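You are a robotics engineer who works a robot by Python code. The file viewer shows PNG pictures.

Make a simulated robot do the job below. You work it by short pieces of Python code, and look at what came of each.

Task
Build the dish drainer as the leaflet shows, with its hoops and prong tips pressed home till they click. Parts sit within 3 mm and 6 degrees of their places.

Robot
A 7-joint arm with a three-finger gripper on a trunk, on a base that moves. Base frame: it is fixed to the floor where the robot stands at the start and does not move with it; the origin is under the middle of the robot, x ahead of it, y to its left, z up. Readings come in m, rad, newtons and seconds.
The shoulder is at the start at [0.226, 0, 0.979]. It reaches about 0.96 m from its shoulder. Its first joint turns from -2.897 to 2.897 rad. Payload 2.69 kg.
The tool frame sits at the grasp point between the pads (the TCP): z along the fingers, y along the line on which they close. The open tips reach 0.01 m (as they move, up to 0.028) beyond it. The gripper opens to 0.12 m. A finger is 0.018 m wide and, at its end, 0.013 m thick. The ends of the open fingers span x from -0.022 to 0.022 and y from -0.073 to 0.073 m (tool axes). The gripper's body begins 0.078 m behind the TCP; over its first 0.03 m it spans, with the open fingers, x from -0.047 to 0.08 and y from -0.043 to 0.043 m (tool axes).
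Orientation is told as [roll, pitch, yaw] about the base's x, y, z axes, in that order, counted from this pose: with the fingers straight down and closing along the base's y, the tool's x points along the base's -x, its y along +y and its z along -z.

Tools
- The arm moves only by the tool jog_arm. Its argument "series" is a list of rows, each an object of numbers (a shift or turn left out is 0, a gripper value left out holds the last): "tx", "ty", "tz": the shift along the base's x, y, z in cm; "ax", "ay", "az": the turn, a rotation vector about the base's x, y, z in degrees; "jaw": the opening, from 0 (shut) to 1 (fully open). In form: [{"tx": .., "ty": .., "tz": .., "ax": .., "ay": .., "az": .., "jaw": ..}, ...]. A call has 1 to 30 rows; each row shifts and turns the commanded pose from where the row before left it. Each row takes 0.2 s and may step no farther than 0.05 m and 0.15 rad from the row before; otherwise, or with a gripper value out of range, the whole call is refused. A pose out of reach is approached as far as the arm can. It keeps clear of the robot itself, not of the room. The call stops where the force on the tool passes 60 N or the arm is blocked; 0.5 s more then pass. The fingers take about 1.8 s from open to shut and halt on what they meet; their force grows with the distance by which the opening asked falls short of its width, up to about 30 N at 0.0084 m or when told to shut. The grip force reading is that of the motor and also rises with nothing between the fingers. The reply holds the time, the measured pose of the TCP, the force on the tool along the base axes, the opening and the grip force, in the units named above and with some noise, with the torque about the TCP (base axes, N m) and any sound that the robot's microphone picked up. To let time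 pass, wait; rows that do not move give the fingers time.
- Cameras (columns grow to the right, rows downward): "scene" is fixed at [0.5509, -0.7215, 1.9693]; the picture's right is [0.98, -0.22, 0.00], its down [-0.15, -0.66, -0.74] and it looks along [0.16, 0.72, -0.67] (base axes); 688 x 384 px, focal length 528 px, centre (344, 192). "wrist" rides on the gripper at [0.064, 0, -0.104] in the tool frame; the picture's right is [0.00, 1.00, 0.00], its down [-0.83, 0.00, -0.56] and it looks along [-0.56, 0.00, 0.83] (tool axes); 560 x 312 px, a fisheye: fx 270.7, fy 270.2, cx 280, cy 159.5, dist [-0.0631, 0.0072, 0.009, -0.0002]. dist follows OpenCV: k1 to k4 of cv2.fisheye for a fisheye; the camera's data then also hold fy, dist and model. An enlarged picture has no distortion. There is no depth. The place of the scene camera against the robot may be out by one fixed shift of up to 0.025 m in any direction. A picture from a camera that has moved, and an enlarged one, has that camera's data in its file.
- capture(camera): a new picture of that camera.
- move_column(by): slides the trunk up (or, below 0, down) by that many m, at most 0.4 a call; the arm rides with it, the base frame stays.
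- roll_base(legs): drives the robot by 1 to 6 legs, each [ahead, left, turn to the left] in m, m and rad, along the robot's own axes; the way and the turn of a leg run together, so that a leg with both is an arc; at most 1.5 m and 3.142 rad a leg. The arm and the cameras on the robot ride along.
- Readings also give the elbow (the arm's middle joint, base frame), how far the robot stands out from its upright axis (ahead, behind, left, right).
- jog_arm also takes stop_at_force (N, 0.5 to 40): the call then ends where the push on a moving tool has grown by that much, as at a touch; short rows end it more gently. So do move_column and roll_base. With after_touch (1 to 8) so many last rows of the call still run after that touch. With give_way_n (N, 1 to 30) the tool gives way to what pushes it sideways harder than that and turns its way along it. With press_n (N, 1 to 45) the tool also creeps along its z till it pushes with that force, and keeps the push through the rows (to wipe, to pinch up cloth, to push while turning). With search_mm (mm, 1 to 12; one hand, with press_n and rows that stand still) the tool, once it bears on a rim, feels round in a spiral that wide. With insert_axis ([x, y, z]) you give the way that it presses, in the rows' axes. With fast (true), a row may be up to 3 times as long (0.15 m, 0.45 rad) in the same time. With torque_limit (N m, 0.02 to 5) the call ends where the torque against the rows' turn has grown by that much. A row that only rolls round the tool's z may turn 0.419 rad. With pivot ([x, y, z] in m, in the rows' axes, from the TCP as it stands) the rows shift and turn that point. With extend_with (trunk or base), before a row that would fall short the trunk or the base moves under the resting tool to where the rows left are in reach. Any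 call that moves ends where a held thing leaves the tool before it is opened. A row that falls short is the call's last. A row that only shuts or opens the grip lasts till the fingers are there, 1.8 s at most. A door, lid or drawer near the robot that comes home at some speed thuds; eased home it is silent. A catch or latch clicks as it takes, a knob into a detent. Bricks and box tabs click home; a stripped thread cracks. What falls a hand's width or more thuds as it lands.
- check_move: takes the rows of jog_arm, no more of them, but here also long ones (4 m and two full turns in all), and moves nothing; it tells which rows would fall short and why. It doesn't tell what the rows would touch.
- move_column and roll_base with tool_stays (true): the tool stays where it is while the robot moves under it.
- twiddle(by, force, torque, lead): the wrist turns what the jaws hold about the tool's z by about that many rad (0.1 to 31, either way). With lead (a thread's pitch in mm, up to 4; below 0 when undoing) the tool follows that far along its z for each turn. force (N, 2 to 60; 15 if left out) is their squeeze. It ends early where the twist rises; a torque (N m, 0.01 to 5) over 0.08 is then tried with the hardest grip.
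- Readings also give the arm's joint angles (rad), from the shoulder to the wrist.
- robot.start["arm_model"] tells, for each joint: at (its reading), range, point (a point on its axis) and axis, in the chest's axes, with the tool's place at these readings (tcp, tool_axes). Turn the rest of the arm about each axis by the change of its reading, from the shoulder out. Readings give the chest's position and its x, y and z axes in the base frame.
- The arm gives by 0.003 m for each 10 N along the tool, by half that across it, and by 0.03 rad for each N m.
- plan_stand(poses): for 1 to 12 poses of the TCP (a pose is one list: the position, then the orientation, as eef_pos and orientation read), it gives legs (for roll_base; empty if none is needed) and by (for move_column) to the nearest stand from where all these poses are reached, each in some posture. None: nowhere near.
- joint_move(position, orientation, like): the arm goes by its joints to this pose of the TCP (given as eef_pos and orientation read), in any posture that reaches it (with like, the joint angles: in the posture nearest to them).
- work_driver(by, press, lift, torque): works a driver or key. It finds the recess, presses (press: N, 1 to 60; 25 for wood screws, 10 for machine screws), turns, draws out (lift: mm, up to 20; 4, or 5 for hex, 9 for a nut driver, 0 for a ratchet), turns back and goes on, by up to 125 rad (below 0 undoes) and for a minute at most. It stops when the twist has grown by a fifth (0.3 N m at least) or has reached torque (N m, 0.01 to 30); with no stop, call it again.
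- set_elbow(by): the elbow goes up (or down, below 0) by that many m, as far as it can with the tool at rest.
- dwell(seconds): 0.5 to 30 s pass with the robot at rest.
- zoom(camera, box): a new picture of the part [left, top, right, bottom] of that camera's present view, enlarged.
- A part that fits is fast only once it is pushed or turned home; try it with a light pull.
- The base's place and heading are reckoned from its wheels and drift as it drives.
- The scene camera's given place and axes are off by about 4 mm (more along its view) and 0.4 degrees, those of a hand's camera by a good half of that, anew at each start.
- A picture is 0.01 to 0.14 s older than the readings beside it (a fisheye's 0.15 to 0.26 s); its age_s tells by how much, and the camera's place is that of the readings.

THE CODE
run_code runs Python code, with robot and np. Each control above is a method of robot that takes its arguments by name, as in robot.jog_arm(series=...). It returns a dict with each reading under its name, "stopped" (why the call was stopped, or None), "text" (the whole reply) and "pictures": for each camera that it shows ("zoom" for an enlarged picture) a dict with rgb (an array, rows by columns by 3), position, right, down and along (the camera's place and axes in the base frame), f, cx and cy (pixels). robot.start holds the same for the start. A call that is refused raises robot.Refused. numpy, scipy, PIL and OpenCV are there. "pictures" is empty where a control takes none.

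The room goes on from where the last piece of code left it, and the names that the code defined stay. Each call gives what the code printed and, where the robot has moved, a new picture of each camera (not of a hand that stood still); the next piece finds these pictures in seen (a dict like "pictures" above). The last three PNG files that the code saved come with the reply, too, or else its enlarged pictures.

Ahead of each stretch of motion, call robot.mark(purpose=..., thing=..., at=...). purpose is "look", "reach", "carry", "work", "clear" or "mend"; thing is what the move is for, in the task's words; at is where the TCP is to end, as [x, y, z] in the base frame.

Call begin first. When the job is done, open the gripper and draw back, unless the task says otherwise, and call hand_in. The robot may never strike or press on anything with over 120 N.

Request:
begin()

```text
The code runs in /workdir/runs/start0.
time_s: 0.0
eef_pos: [0.5301, -0.3049, 1.0322]
orientation: [0.0, -0.002, 0.0]
wrist_force: [0.0, 0.7, 0.4]
torque: [-0.04, 0.03, -0.03]
opening: 0.12
grasp_force: 0.2
joint angles: [1.71, 1.874, -1.049, 1.74, 1.997, -2.0, 0.209]
elbow: [0.2071, -0.3375, 1.1032]
trunk travel left (down, up): [-0.556, 0.057]
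robot x, y, heading: [-0.0021, 0.0016, 0.008]
stands out: [0.577, 0.306, 0.306, 0.406]
chest position: [0.1255, 0.0004, 0.9799]
chest axes: [[1.0, 0.0, 0.0], [0.0, 1.0, 0.0], [0.0, 0.0, 1.0]]
at 0 s; pictures: scene, wrist
```

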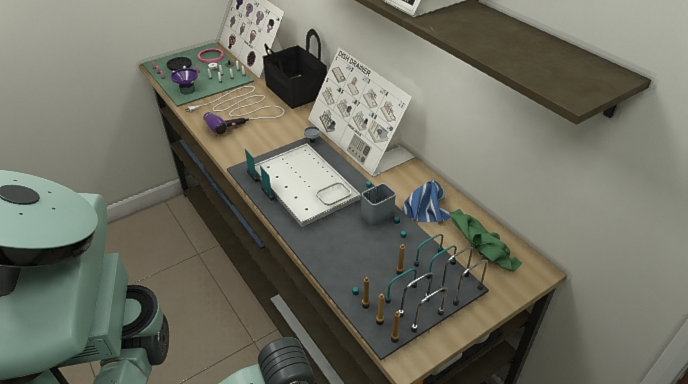

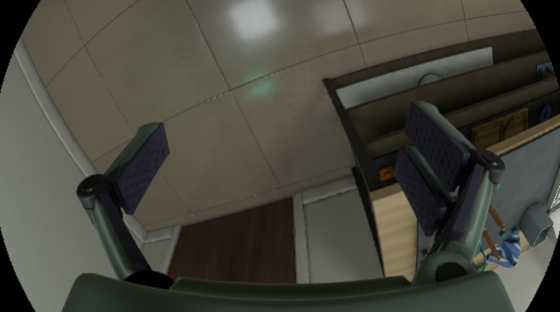

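```python
from PIL import Image
print(robot.start.keys())
print(robot.start['arm_model'])
def save(p,name,scale=1):
    im=Image.fromarray(np.asarray(p['rgb']).astype(np.uint8))
    if scale!=1: im=im.resize((int(im.width*scale),int(im.height*scale)),Image.LANCZOS)
    im.save(name)
def zm(cam,box,name,scale=1):
    r=robot.zoom(camera=cam,box=box)
    p=r['pictures']['zoom']
    save(p,name,scale)
    return p
z1=zm('scene',[300,40,420,180],'z1.png')
print({k:(v if k!='rgb' else v.shape) for k,v in z1.items()})
z2=zm('scene',[220,120,420,250],'z2.png')
z3=zm('scene',[335,210,515,365],'z3.png')
```

```text
dict_keys(['stopped', 'text', 'time_s', 'eef_pos', 'orientation', 'wrist_force', 'torque', 'opening', 'grasp_force', 'joint angles', 'elbow', 'trunk travel left (down, up)', 'robot x, y, heading', 'stands out', 'chest position', 'chest axes', 'pictures', 'arm_model'])
{'at': [1.71007, 1.87501, -1.04947, 1.74009, 1.99648, -2.0005, 0.20892], 'range': [[-2.86234, 2.86234], [-1.15192, 2.16421], [-2.56563, 2.56563], [0.03491, 2.56563], [-2.86234, 2.86234], [-2.00713, 2.00713], [-3.00197, 3.00197]], 'point': [[0.1, 0.0, 0.1], [0.1, 0.0, 0.0], [0.0857, -0.102, 0.0324], [0.0834, -0.3392, 0.1246], [0.1864, -0.3504, 0.186], [0.4041, -0.3048, 0.2883], [0.4042, -0.3048, 0.2183]], 'axis': [[0.0, 0.0, -1.0], [-0.9903, 0.1387, 0.0], [-0.1324, -0.9449, 0.2996], [-0.4571, 0.3264, 0.8274], [0.8892, 0.1862, 0.4179], [0.2049, -0.9788, 0.0001], [0.0015, 0.0002, -1.0]], 'slides': [False, False, False, False, False, False, False], 'tcp': [0.4045, -0.3048, 0.0529], 'tool_axes': [[-1.0, 0.0025, -0.0015], [0.0025, 1.0, 0.0002], [0.0015, 0.0002, -1.0]]}
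{'position': array([ 0.5509, -0.7215,  1.9693]), 'right': array([ 0.9764, -0.216 ,  0.    ]), 'down': array([-0.1451, -0.6559, -0.7407]), 'along': array([ 0.16  ,  0.7233, -0.6718]), 'f': 1446.9, 'cx': 300.1, 'cy': 416.9, 'age_s': 0.035, 'rgb': (384, 688, 3)}
at 0 s; pictures: z1.png, z2.png, z3.png
```

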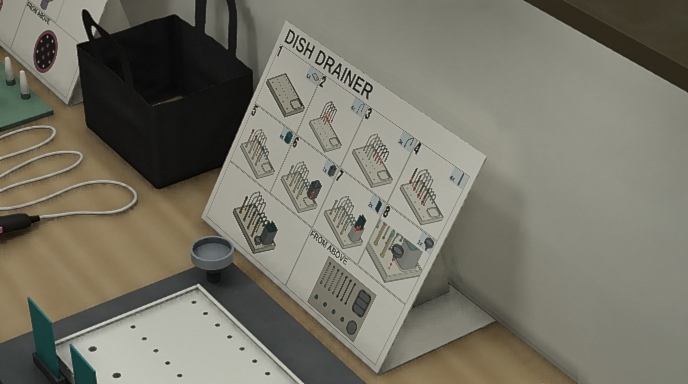

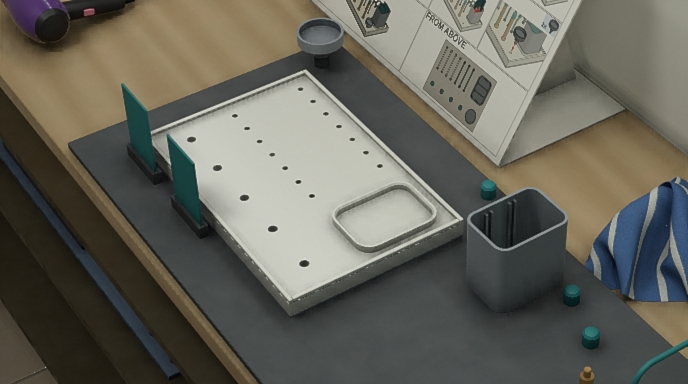

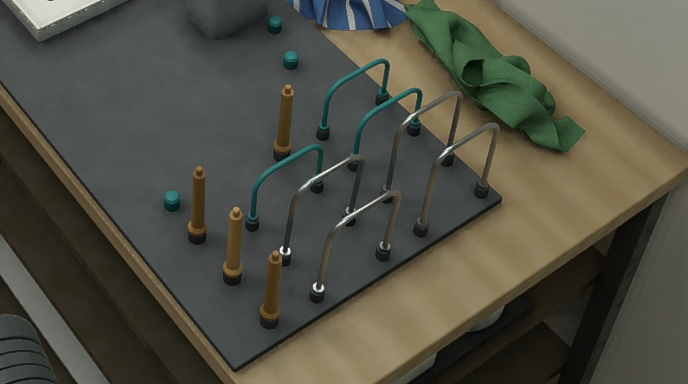

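```python
za=zm('scene',[305,45,419,109],'z1.png',2)
zb=zm('scene',[305,80,419,144],'z2.png',2)
zc=zm('scene',[305,115,419,179],'z3.png',2)
print(za['f'])
```

```text
3165.1
at 0 s; pictures: z1.png, z2.png, z3.png
```

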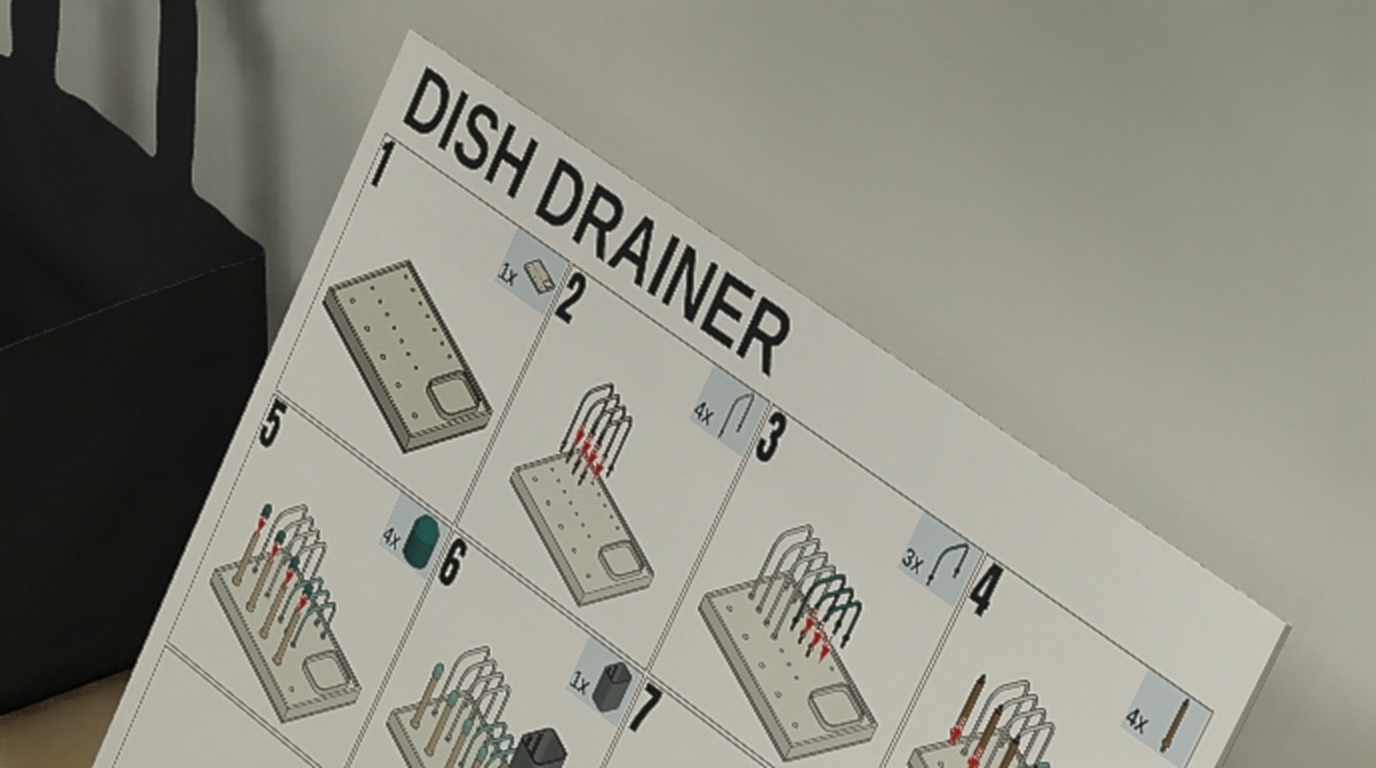

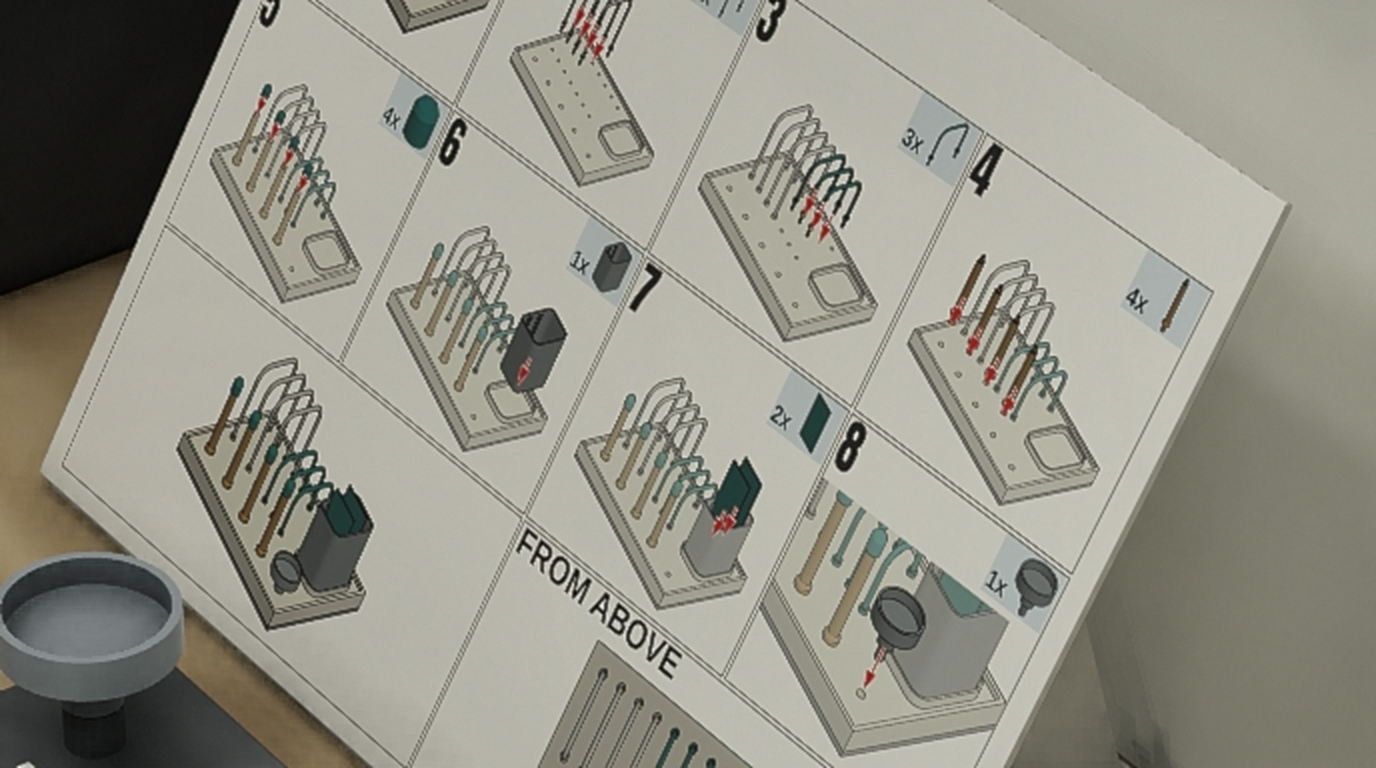

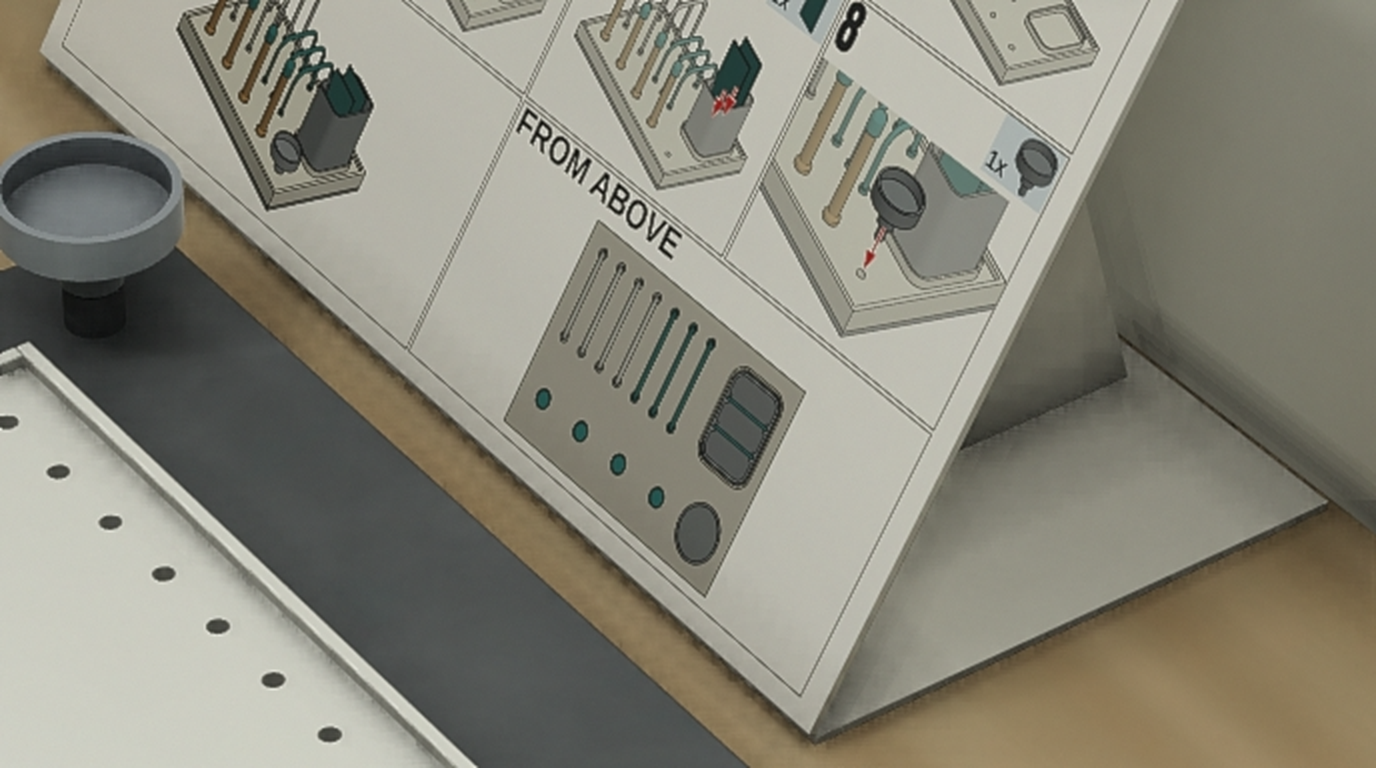

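```python
S={}
S['trayA']=zm('scene',[235,125,349,189],'z1.png',2)
S['trayB']=zm('scene',[250,168,364,232],'z2.png',2)
S['cup']=zm('scene',[325,176,439,240],'z3.png',2)
```

```text
at 0 s; pictures: z1.png, z2.png, z3.png
```

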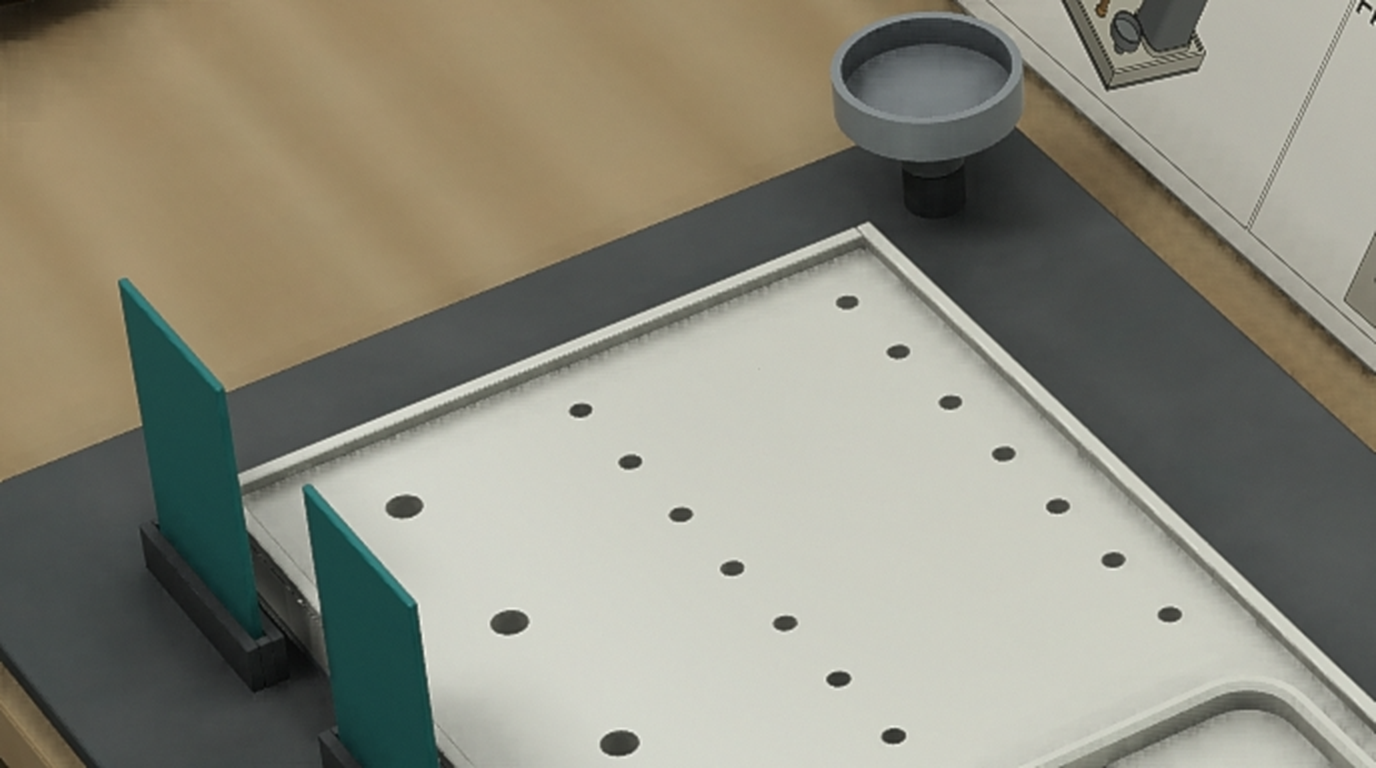

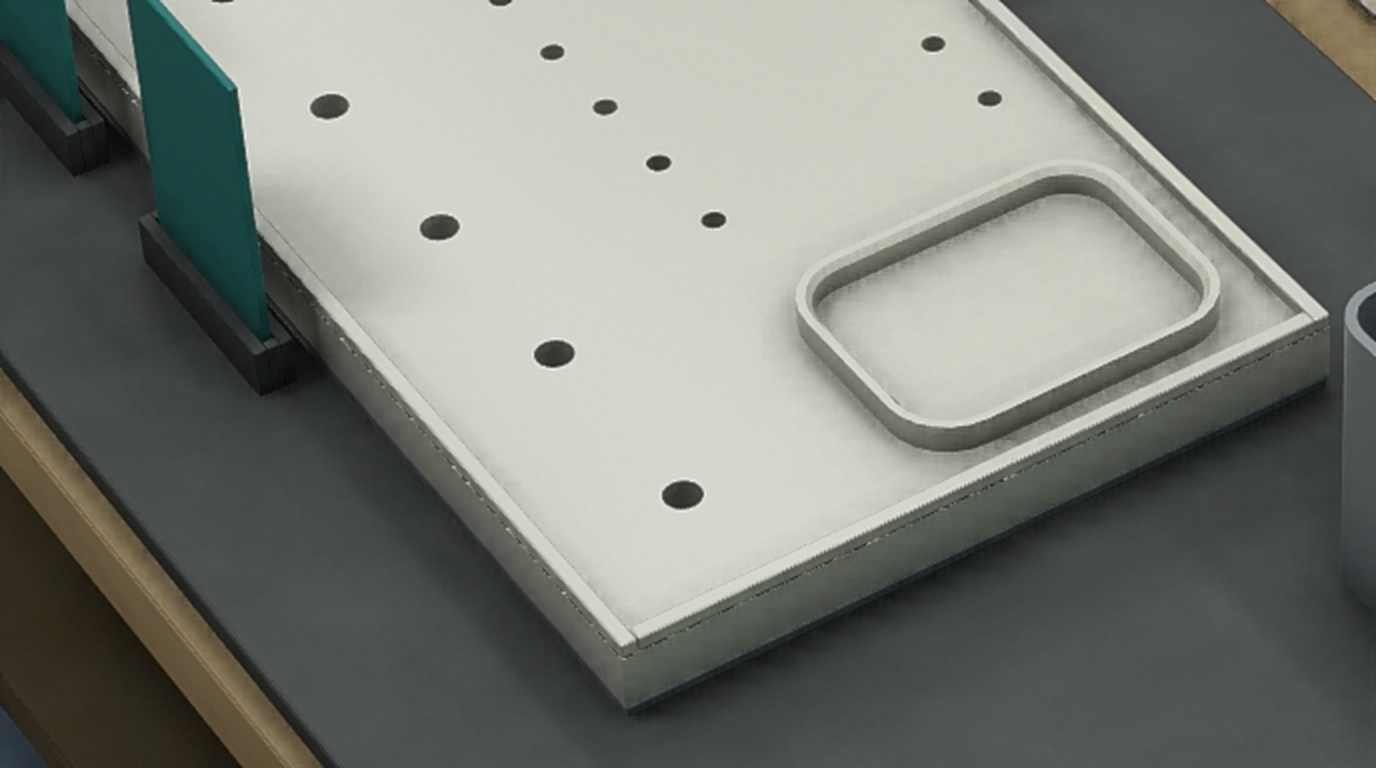

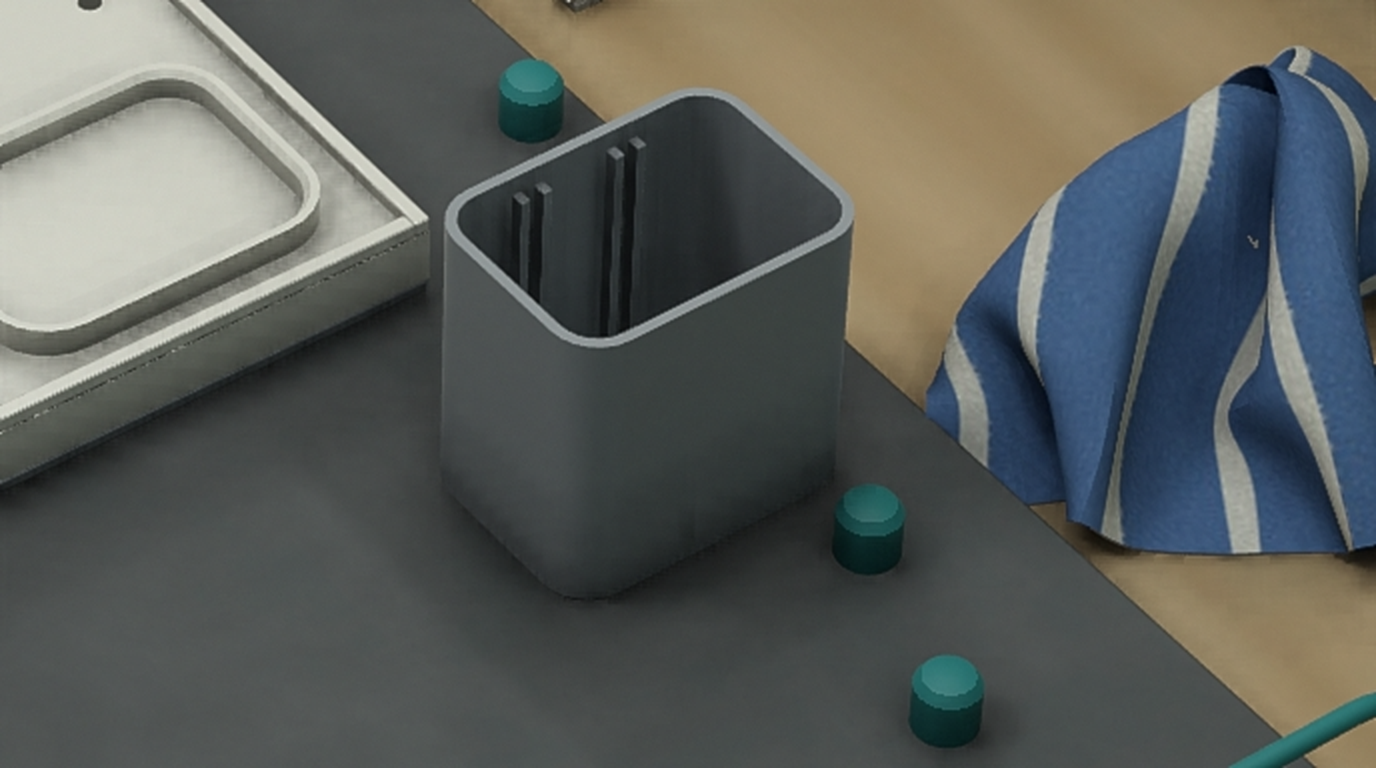

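```python
S['h1']=zm('scene',[385,225,499,289],'z1.png',2)
S['h2']=zm('scene',[345,265,459,329],'z2.png',2)
S['h3']=zm('scene',[345,298,459,362],'z3.png',2)
S['h4']=zm('scene',[390,255,504,319],'z4.png',2)
for k,v in S.items(): print(k,v['f'],v['cx'],v['cy'],v['along'])
```

```text
trayA 3165.1 656.0 402.0 [ 0.16    0.7233 -0.6718]
trayB 3165.1 566.0 144.0 [ 0.16    0.7233 -0.6718]
cup 3165.1 116.0 96.0 [ 0.16    0.7233 -0.6718]
h1 3165.1 -244.0 -198.0 [ 0.16    0.7233 -0.6718]
h2 3165.1 -4.0 -438.0 [ 0.16    0.7233 -0.6718]
h3 3165.1 -4.0 -636.0 [ 0.16    0.7233 -0.6718]
h4 3165.1 -274.0 -378.0 [ 0.16    0.7233 -0.6718]
at 0 s; pictures: z2.png, z3.png, z4.png
```

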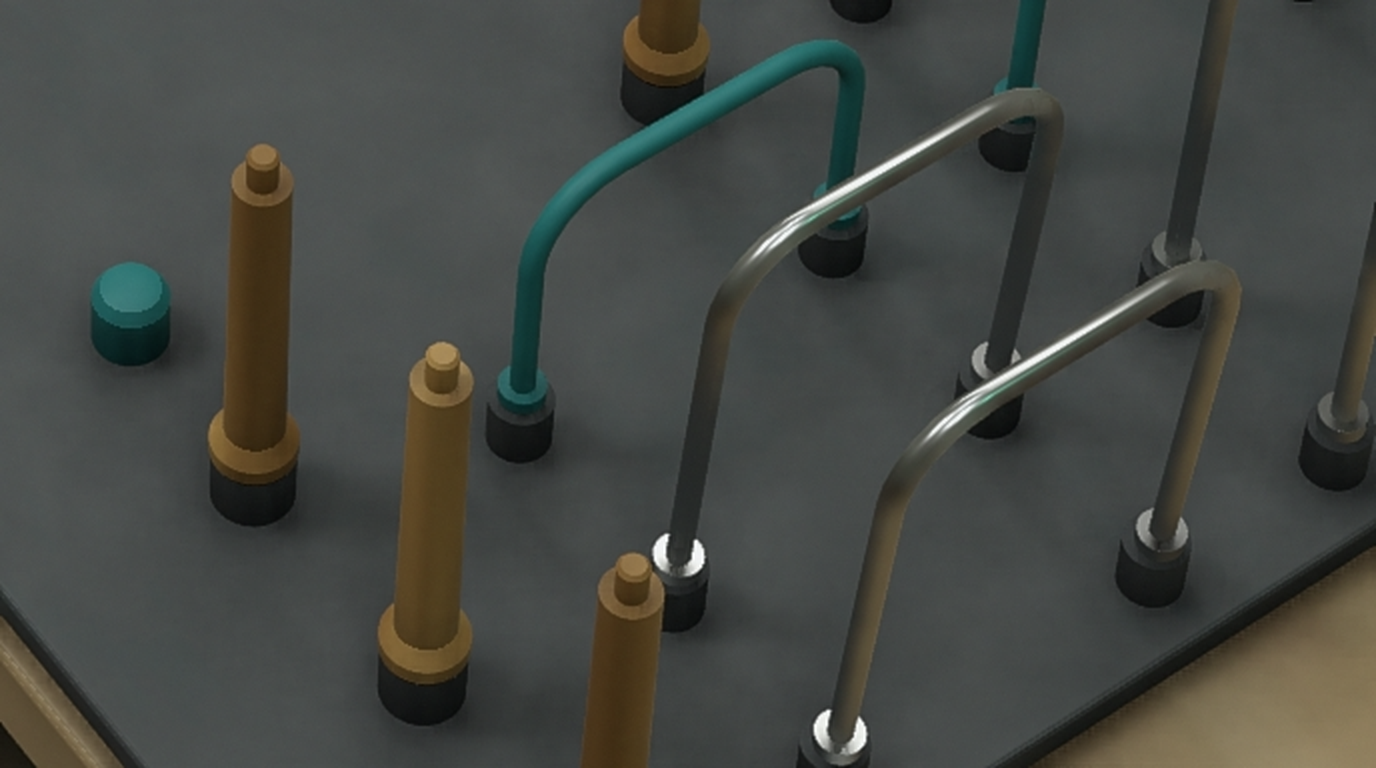

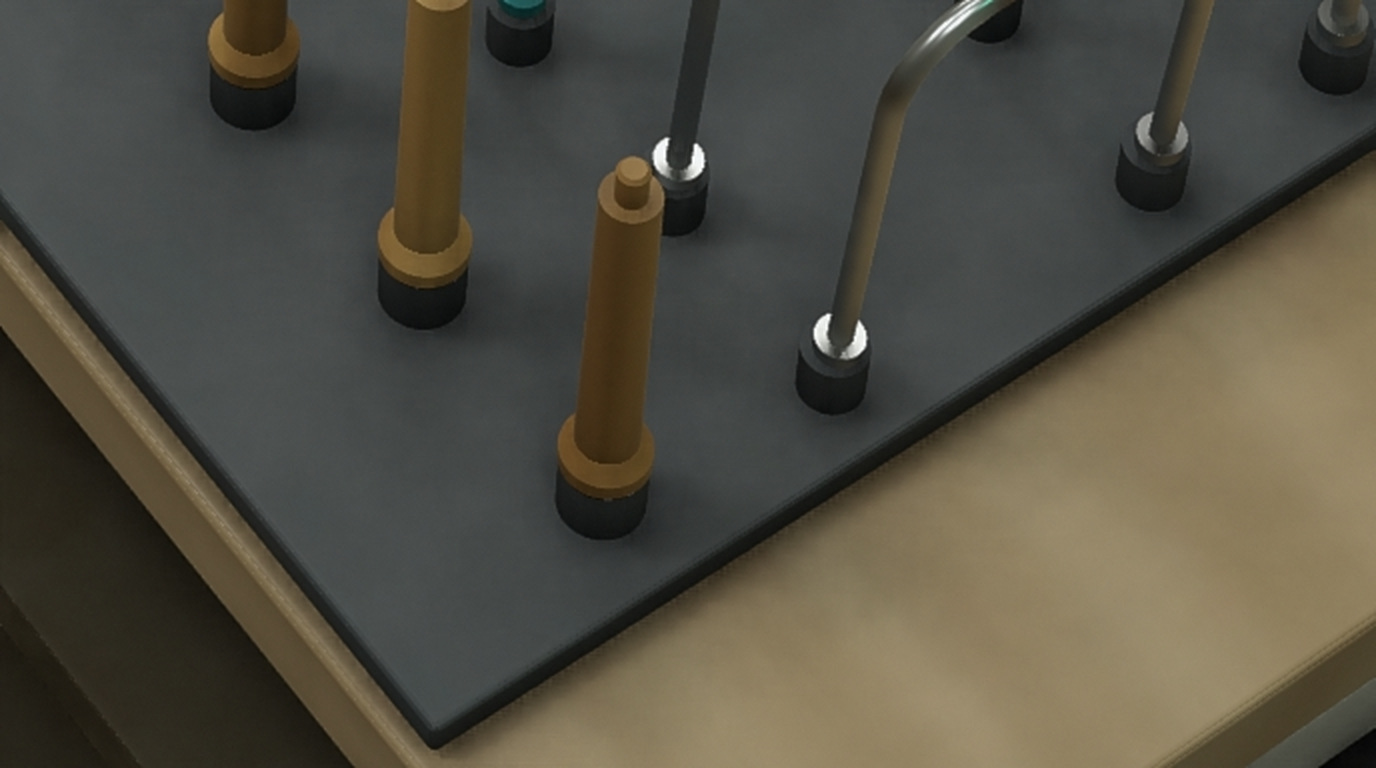

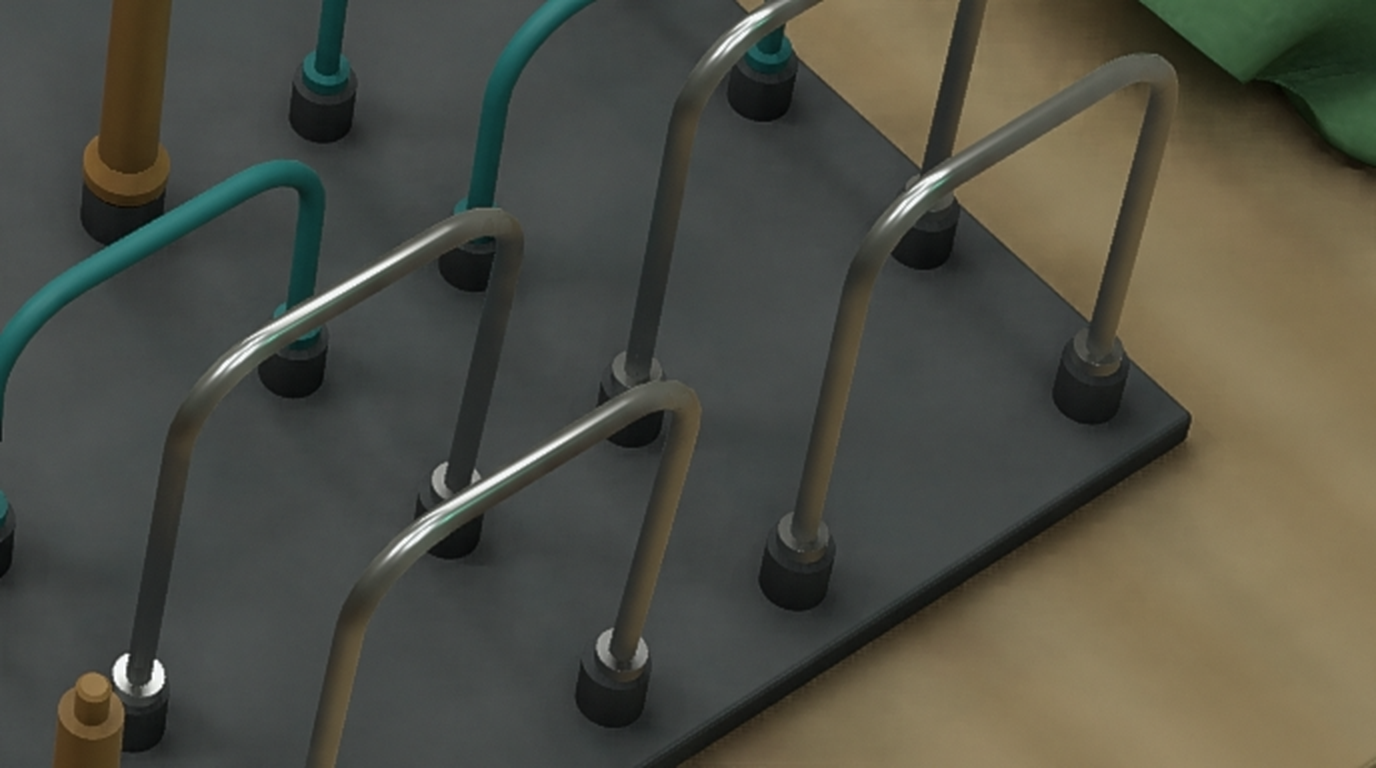

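```python
w0=robot.capture(camera='wrist')['pictures']['wrist']
print({k:(v if k!='rgb' else v.shape) for k,v in w0.items()})
save(w0,'z1.png',2.5)
W={}
W['s1']=zm('wrist',[400,170,560,300],'z2.png',2)
print({k:(v if k!='rgb' else v.shape) for k,v in W['s1'].items()})
save(S['h1'],'z3.png',2)
```

```text
{'position': array([ 0.4669, -0.3058,  1.1367]), 'right': array([-7.e-04,  1.e+00,  9.e-04]), 'down': array([8.305e-01, 1.000e-04, 5.570e-01]), 'along': array([ 0.557 ,  0.0011, -0.8305]), 'f': 270.7, 'cx': 280.0, 'cy': 159.5, 'fy': 270.2, 'dist': array([-0.0631,  0.0072,  0.009 , -0.0002]), 'model': 'fisheye', 'age_s': 0.212, 'rgb': (312, 560, 3)}
{'position': array([ 0.4669, -0.3058,  1.1367]), 'right': array([-7.e-04,  1.e+00,  9.e-04]), 'down': array([8.305e-01, 1.000e-04, 5.570e-01]), 'along': array([ 0.557 ,  0.0011, -0.8305]), 'f': 266.4, 'cx': -11.5, 'cy': -11.5, 'age_s': 0.212, 'rgb': (560, 560, 3)}
at 0 s; pictures: z1.png, z2.png, z3.png
```

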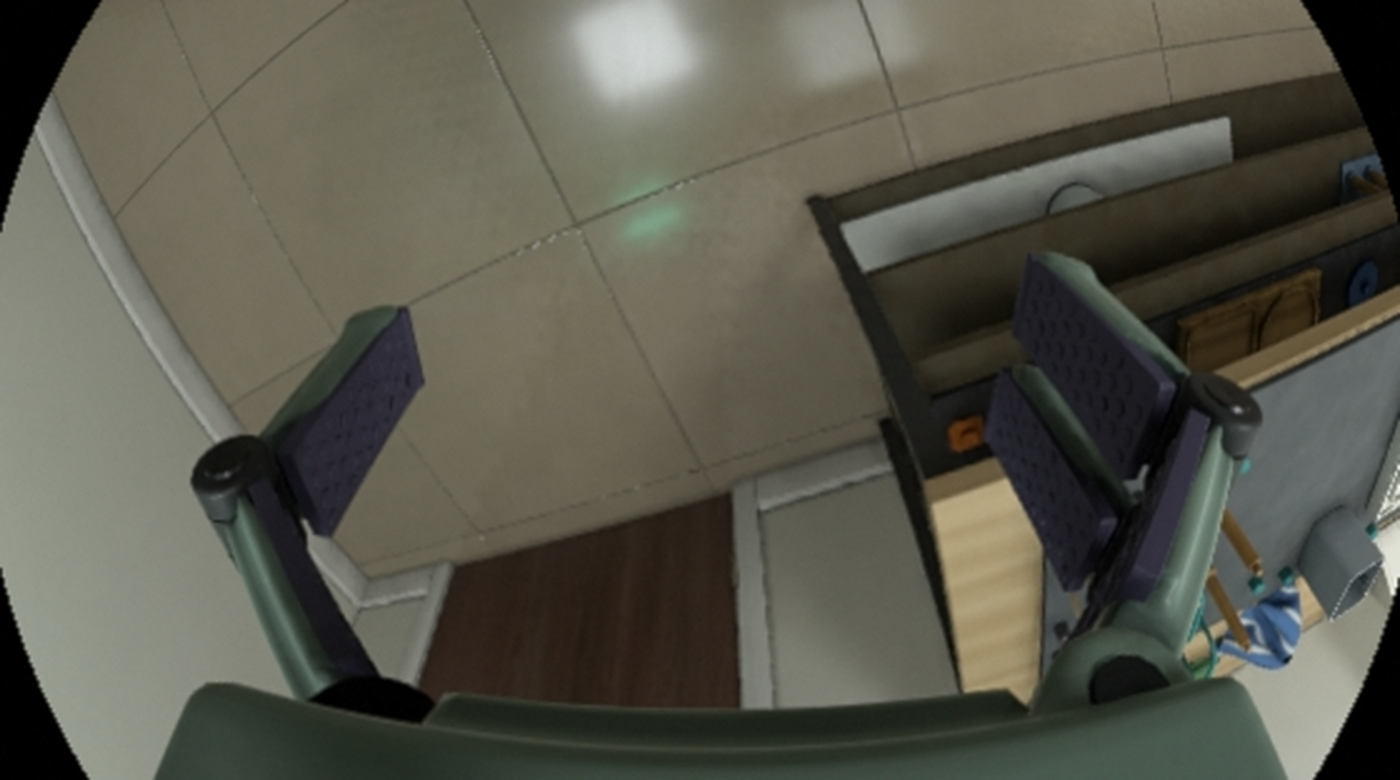

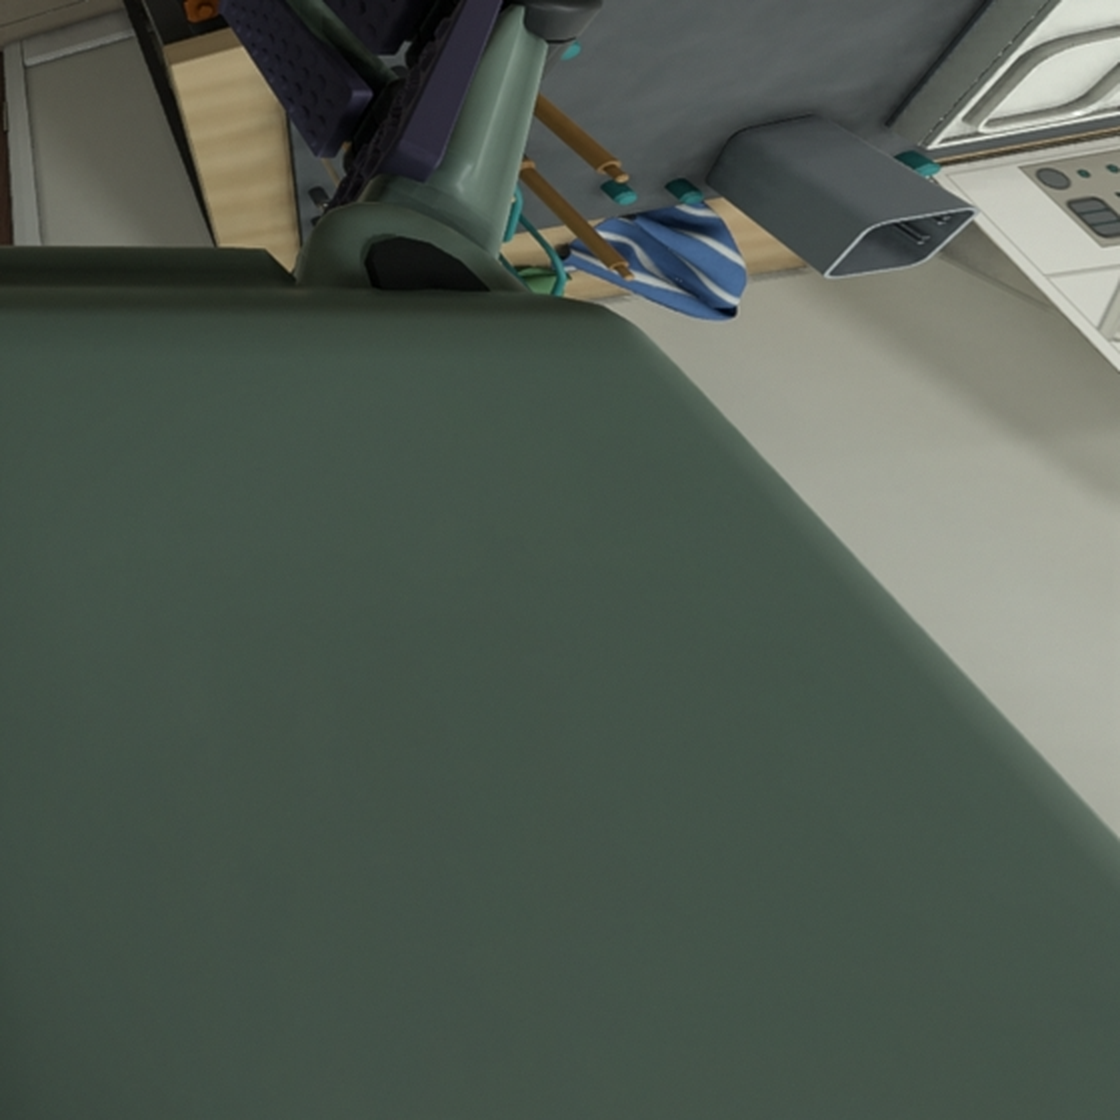

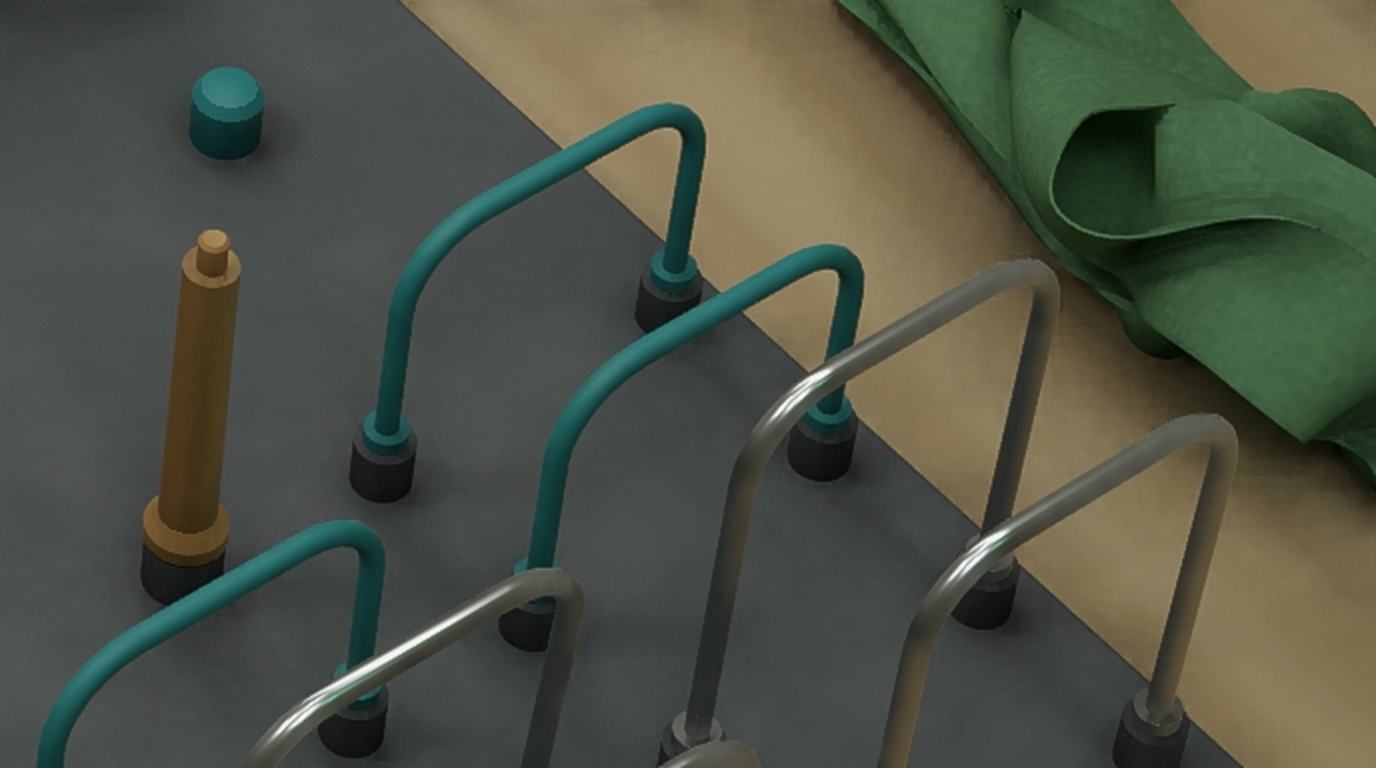

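```python
import cv2
from scipy.spatial.transform import Rotation as Rot
from scipy.optimize import least_squares
np.set_printoptions(precision=4,suppress=True,linewidth=160)
def ray(p,u,v):
    if p.get('model')=='fisheye':
        K=np.array([[p['f'],0,p['cx']],[0,p['fy'],p['cy']],[0,0,1]])
        x,y=cv2.fisheye.undistortPoints(np.array([[[u,v]]],float),K,np.array(p['dist'],float))[0,0]
    else:
        x=(u-p['cx'])/p['f']; y=(v-p['cy'])/p['f']
    d=np.array(p['along'])+x*np.array(p['right'])+y*np.array(p['down'])
    return np.array(p['position'],float),d/np.linalg.norm(d)
def proj(p,X):
    X=np.asarray(X,float)-np.array(p['position'])
    c=np.stack([X@np.array(p['right']),X@np.array(p['down']),X@np.array(p['along'])],-1)
    if p.get('model')=='fisheye':
        r=np.hypot(c[...,0],c[...,1]); th=np.arctan2(r,c[...,2]); k=p['dist']
        td=th*(1+k[0]*th**2+k[1]*th**4+k[2]*th**6+k[3]*th**8)
        s=td/np.maximum(r,1e-12)
        return np.stack([p['cx']+p['f']*c[...,0]*s,p['cy']+p['fy']*c[...,1]*s],-1)
    return np.stack([p['cx']+p['f']*c[...,0]/c[...,2],p['cy']+p['f']*c[...,1]/c[...,2]],-1)
def tri(rays):
    A=np.zeros((3,3));b=np.zeros(3)
    for o,d in rays:
        M=np.eye(3)-np.outer(d,d);A+=M;b+=M@o
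    X=np.linalg.solve(A,b)
    return X,[float(np.linalg.norm(np.cross(X-o,d))) for o,d in rays]
def onz(r,z):
    o,d=r; return o+d*(z-o[2])/d[2]
def R2(p,u,v,s=2): return ray(p,u/s,v/s)
w=W['s1']
print('prongA top',tri([R2(w,623,178),R2(S['h2'],263,157)]))
print('prongD top',tri([R2(w,629,276),R2(S['h1'],213,243)]))
print('tip',tri([R2(w,627,198),R2(S['cup'],948,676)]))
print('tip',tri([R2(w,692,198),R2(S['cup'],871,504)]))
print('tip',tri([R2(w,930,169),R2(S['cup'],532,78)]))
print('tray corner',tri([R2(w,886,126),R2(S['trayB'],1328,380)]))
```

```text
prongA top (array([0.777 , 0.0997, 0.9179]), [0.017274201111294313, 0.01727420111129421])
prongD top (array([0.8993, 0.1877, 0.9173]), [0.017129703129195546, 0.017129703129195657])
tip (array([0.9517, 0.3232, 0.8162]), [0.018182271759524415, 0.018182271759524322])
tip (array([0.9486, 0.3823, 0.819 ]), [0.018113573130372033, 0.01811357313037173])
tip (array([0.8987, 0.5533, 0.826 ]), [0.020220248436490104, 0.02022024843649024])
tray corner (array([0.8551, 0.4913, 0.8132]), [0.01931536912450636, 0.01931536912450608])
at 0 s; pictures: none, as the robot has not moved
```

```python
zt=0.80
def P(k,u,v,z): return onz(R2(S[k],u,v),z)
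holesN=[('trayA',581,410),('trayA',630,462),('trayA',681,514),('trayA',732,568),('trayA',785,623),('trayA',839,679),('trayA',893,736)]
holesF=[('trayA',847,302),('trayA',898,351),('trayA',950,402),('trayA',1003,454),('trayA',1057,506),('trayA',1113,560),('trayA',1169,614)]
holesB=[('trayA',404,506),('trayA',509,622),('trayA',620,743),('trayB',554,353),('trayB',683,495)]
for nm,L in (('N',holesN),('F',holesF),('B',holesB)):
    A=np.array([P(*h,zt+0.02) for h in L]);print(nm);print(A);print(np.linalg.norm(np.diff(A,axis=0),axis=1), np.degrees(np.arctan2(*(A[0]-A[-1])[[1,0]])))
print('N-F',P(*holesF[0],zt+.02)-P(*holesN[0],zt+.02))
st={'s1n':('h3',832,385),'s1f':('h3',1152,182),'s2n':('h4',795,581),'s2f':('h4',1088,396),'s3n':('h3',673,207),'s3f':('h2',989,410),'s4n':('h4',631,419),'s4f':('h4',922,242),
't1n':('h2',519,435),'t1f':('h2',832,250),'t2n':('h1',532,624),'t2f':('h1',820,455),'t3n':('h1',381,475),'t3f':('h1',668,309),
'pA':('h2',252,491),'pB':('h2',422,689),'pC':('h3',601,502),'pD':('h1',182,574),
'c1':('h2',130,335),'c2':('cup',945,720),'c3':('cup',867,548),'c4':('cup',531,119),'dish':('trayA',935,198),
'mat1':('h3',436,735),'mat2':('h4',1190,416),'mat3':('trayA',1000,110)}
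for k,v in st.items(): print(k,P(*v,zt))
sc=robot.start['pictures']['scene']
for k,(u,v) in {'tableFL':(139,62),'tableBR':(567,277),'mat':(228,168),'leafL':(308,119),'leafR':(373,175)}.items(): print(k,onz(ray(sc,u,v),zt-0.005))
```

```text
N
[[0.6543 0.7279 0.82  ]
 [0.6649 0.7011 0.82  ]
 [0.6758 0.6747 0.82  ]
 [0.6864 0.6479 0.82  ]
 [0.6973 0.6211 0.82  ]
 [0.7081 0.5943 0.82  ]
 [0.7187 0.5677 0.82  ]]
[0.0288 0.0286 0.0288 0.0289 0.0289 0.0287] 111.9128891125615
F
[[0.738  0.7617 0.82  ]
 [0.7488 0.7353 0.82  ]
 [0.7595 0.7084 0.82  ]
 [0.7702 0.6815 0.82  ]
 [0.781  0.6551 0.82  ]
 [0.7919 0.6281 0.82  ]
 [0.8027 0.6017 0.82  ]]
[0.0285 0.029  0.029  0.0286 0.0291 0.0285] 112.0203658948166
B
[[0.5992 0.6953 0.82  ]
 [0.6221 0.6381 0.82  ]
 [0.6454 0.581  0.82  ]
 [0.6682 0.524  0.82  ]
 [0.6929 0.4627 0.82  ]]
[0.0615 0.0618 0.0613 0.0661] 111.94397176933238
N-F [0.0837 0.0338 0.    ]
s1n [ 0.8907 -0.0151  0.8   ]
s1f [0.9753 0.0188 0.8   ]
s2n [1.026  0.0394 0.8   ]
s2f [1.1104 0.0731 0.8   ]
s3n [0.8708 0.0353 0.8   ]
s3f [0.9552 0.0692 0.8   ]
s4n [1.0059 0.0895 0.8   ]
s4f [1.0904 0.1233 0.8   ]
t1n [0.8502 0.0854 0.8   ]
t1f [0.9347 0.1195 0.8   ]
t2n [0.9853 0.1399 0.8   ]
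t2f [1.0697 0.1736 0.8   ]
t3n [0.9651 0.1904 0.8   ]
t3f [1.0503 0.2254 0.8   ]
pA [0.7882 0.0837 0.8   ]
pB [0.8114 0.0259 0.8   ]
pC [ 0.8345 -0.0318  0.8   ]
pD [0.9099 0.1718 0.8   ]
c1 [0.7716 0.131  0.8   ]
c2 [0.9619 0.3054 0.8   ]
c3 [0.9603 0.368  0.8   ]
c4 [0.9172 0.549  0.8   ]
dish [0.7761 0.8332 0.8   ]
mat1 [ 0.7862 -0.0764  0.8   ]
mat2 [1.1308 0.0628 0.8   ]
mat3 [0.8039 0.874  0.8   ]
tableFL [0.11  1.604 0.795]
tableBR [1.3664 0.0597 0.795 ]
mat [0.4624 0.7519 0.795 ]
leafL [0.7849 0.9881 0.795 ]
leafR [0.9466 0.6062 0.795 ]
at 0 s; pictures: none, as the robot has not moved
```

```python
import time
AM=robot.start['arm_model']
q0=np.array(AM['at']);QR=np.array(AM['range']);PT=np.array(AM['point']);AX=np.array(AM['axis']);AX/=np.linalg.norm(AX,axis=1)[:,None]
def rv(a): return cv2.Rodrigues(np.asarray(a,float))[0]
def fk(q):
    R=np.eye(3);t=np.zeros(3);pts=[]
    for i in range(7):
        pts.append(R@PT[i]+t)
        Ri=rv(AX[i]*(q[i]-q0[i])); ti=PT[i]-Ri@PT[i]
        t=R@ti+t;R=R@Ri
    return R@np.array(AM['tcp'])+t,R@np.array(AM['tool_axes']).T,np.array(pts)
R0=np.diag([-1.,1,-1])
def Rtool(rpy): return Rot.from_euler('xyz',rpy).as_matrix()@R0
def ik(p,R,qi,w=0.002):
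    def f(q):
        a,B,_=fk(q)
        return np.r_[a-p,0.3*cv2.Rodrigues(B@R.T)[0].ravel(),w*(q-qi)]
    s=least_squares(f,np.clip(qi,QR[:,0]+1e-3,QR[:,1]-1e-3),bounds=(QR[:,0],QR[:,1]))
    return s.x,np.linalg.norm(s.fun[:6])
th=np.radians(22.0);U=np.array([np.cos(th),np.sin(th),0]);V=np.array([-np.sin(th),np.cos(th),0]);O=np.array([0.7862,-0.0764,0])
def uv(X): X=np.asarray(X)-O;return np.array([X@U,X@V,X[2]])
def xyz(u,v,z): return O+u*U+v*V+np.array([0,0,z])
for k,v in st.items(): print(k,uv(P(*v,zt)),end='; ')
print()
for h in (holesN[0],holesF[0],holesN[6],holesB[0],holesB[4]): print(uv(P(*h,zt+.02)))
print('cam',uv(sc['position']))
for k,(u,v) in {'tableFL':(139,62),'tableBR':(567,277),'leafL':(308,119),'leafR':(373,175)}.items(): print(k,uv(onz(ray(sc,u,v),zt-0.005)))
def onu(r,u): o,d=r; return o+d*(u-(o-O)@U)/(d@U)
b=onu(ray(sc,650,78),0.6);print('shelf back',uv(b),'front',uv(onz(ray(sc,577,118),b[2])),uv(onz(ray(sc,372,0),b[2])))
def onv(r,v): o,d=r; return o+d*(v-(o-O)@V)/(d@V)
print('leaf top',uv(onv(ray(sc,411,96),uv(onz(ray(sc,373,175),zt))[1])))
print('steel top',uv(onv(R2(S['h4'],1030,125),uv(P(*st['s2n'],zt))[1])))
print('teal top',uv(onv(R2(S['h1'],560,165),uv(P(*st['t3n'],zt))[1])))
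print('prong top',uv(onv(R2(S['h1'],213,243),uv(P(*st['pD'],zt))[1])))
```

```text
s1n [0.1199 0.0176 0.8   ]; s1f [0.211  0.0175 0.8   ]; s2n [0.2657 0.0175 0.8   ]; s2f [0.3566 0.0172 0.8   ]; s3n [0.1203 0.0719 0.8   ]; s3f [0.2112 0.0717 0.8   ]; s4n [0.2659 0.0715 0.8   ]; s4f [0.3569 0.0712 0.8   ]; t1n [0.12   0.1261 0.8   ]; t1f [0.2111 0.126  0.8   ]; t2n [0.2657 0.1259 0.8   ]; t2f [0.3565 0.1256 0.8   ]; t3n [0.2658 0.1804 0.8   ]; t3f [0.3579 0.1809 0.8   ]; pA [0.0618 0.1477 0.8   ]; pB [0.0617 0.0854 0.8   ]; pC [0.0615 0.0233 0.8   ]; pD [0.2077 0.1838 0.8   ]; c1 [0.0641 0.1978 0.8   ]; c2 [0.306  0.2882 0.8   ]; c3 [0.3279 0.3468 0.8   ]; c4 [0.3558 0.5308 0.8   ]; dish [0.3314 0.8472 0.8   ]; mat1 [ 0.  -0.   0.8]; mat2 [ 0.3717 -0.0001  0.8   ]; mat3 [0.3724 0.8746 0.8   ]; 
[0.179  0.7951 0.82  ]
[0.2692 0.7952 0.82  ]
[0.1787 0.6225 0.82  ]
[0.1157 0.7855 0.82  ]
[0.1155 0.5348 0.82  ]
cam [-0.4598 -0.51    1.9693]
tableFL [0.0025 1.8113 0.795 ]
tableBR [ 0.5889 -0.0912  0.795 ]
leafL [0.3976 0.9875 0.795 ]
leafR [0.4045 0.5728 0.795 ]
shelf back [ 0.6    -0.0751  1.4157] front [ 0.3559 -0.0827  1.4157] [0.368  0.5666 1.4157]
leaf top [0.5402 0.5682 1.0641]
steel top [0.3087 0.0175 0.9279]
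teal top [0.3105 0.1804 0.8813]
prong top [0.2059 0.1838 0.9168]
at 0 s; pictures: none, as the robot has not moved
```

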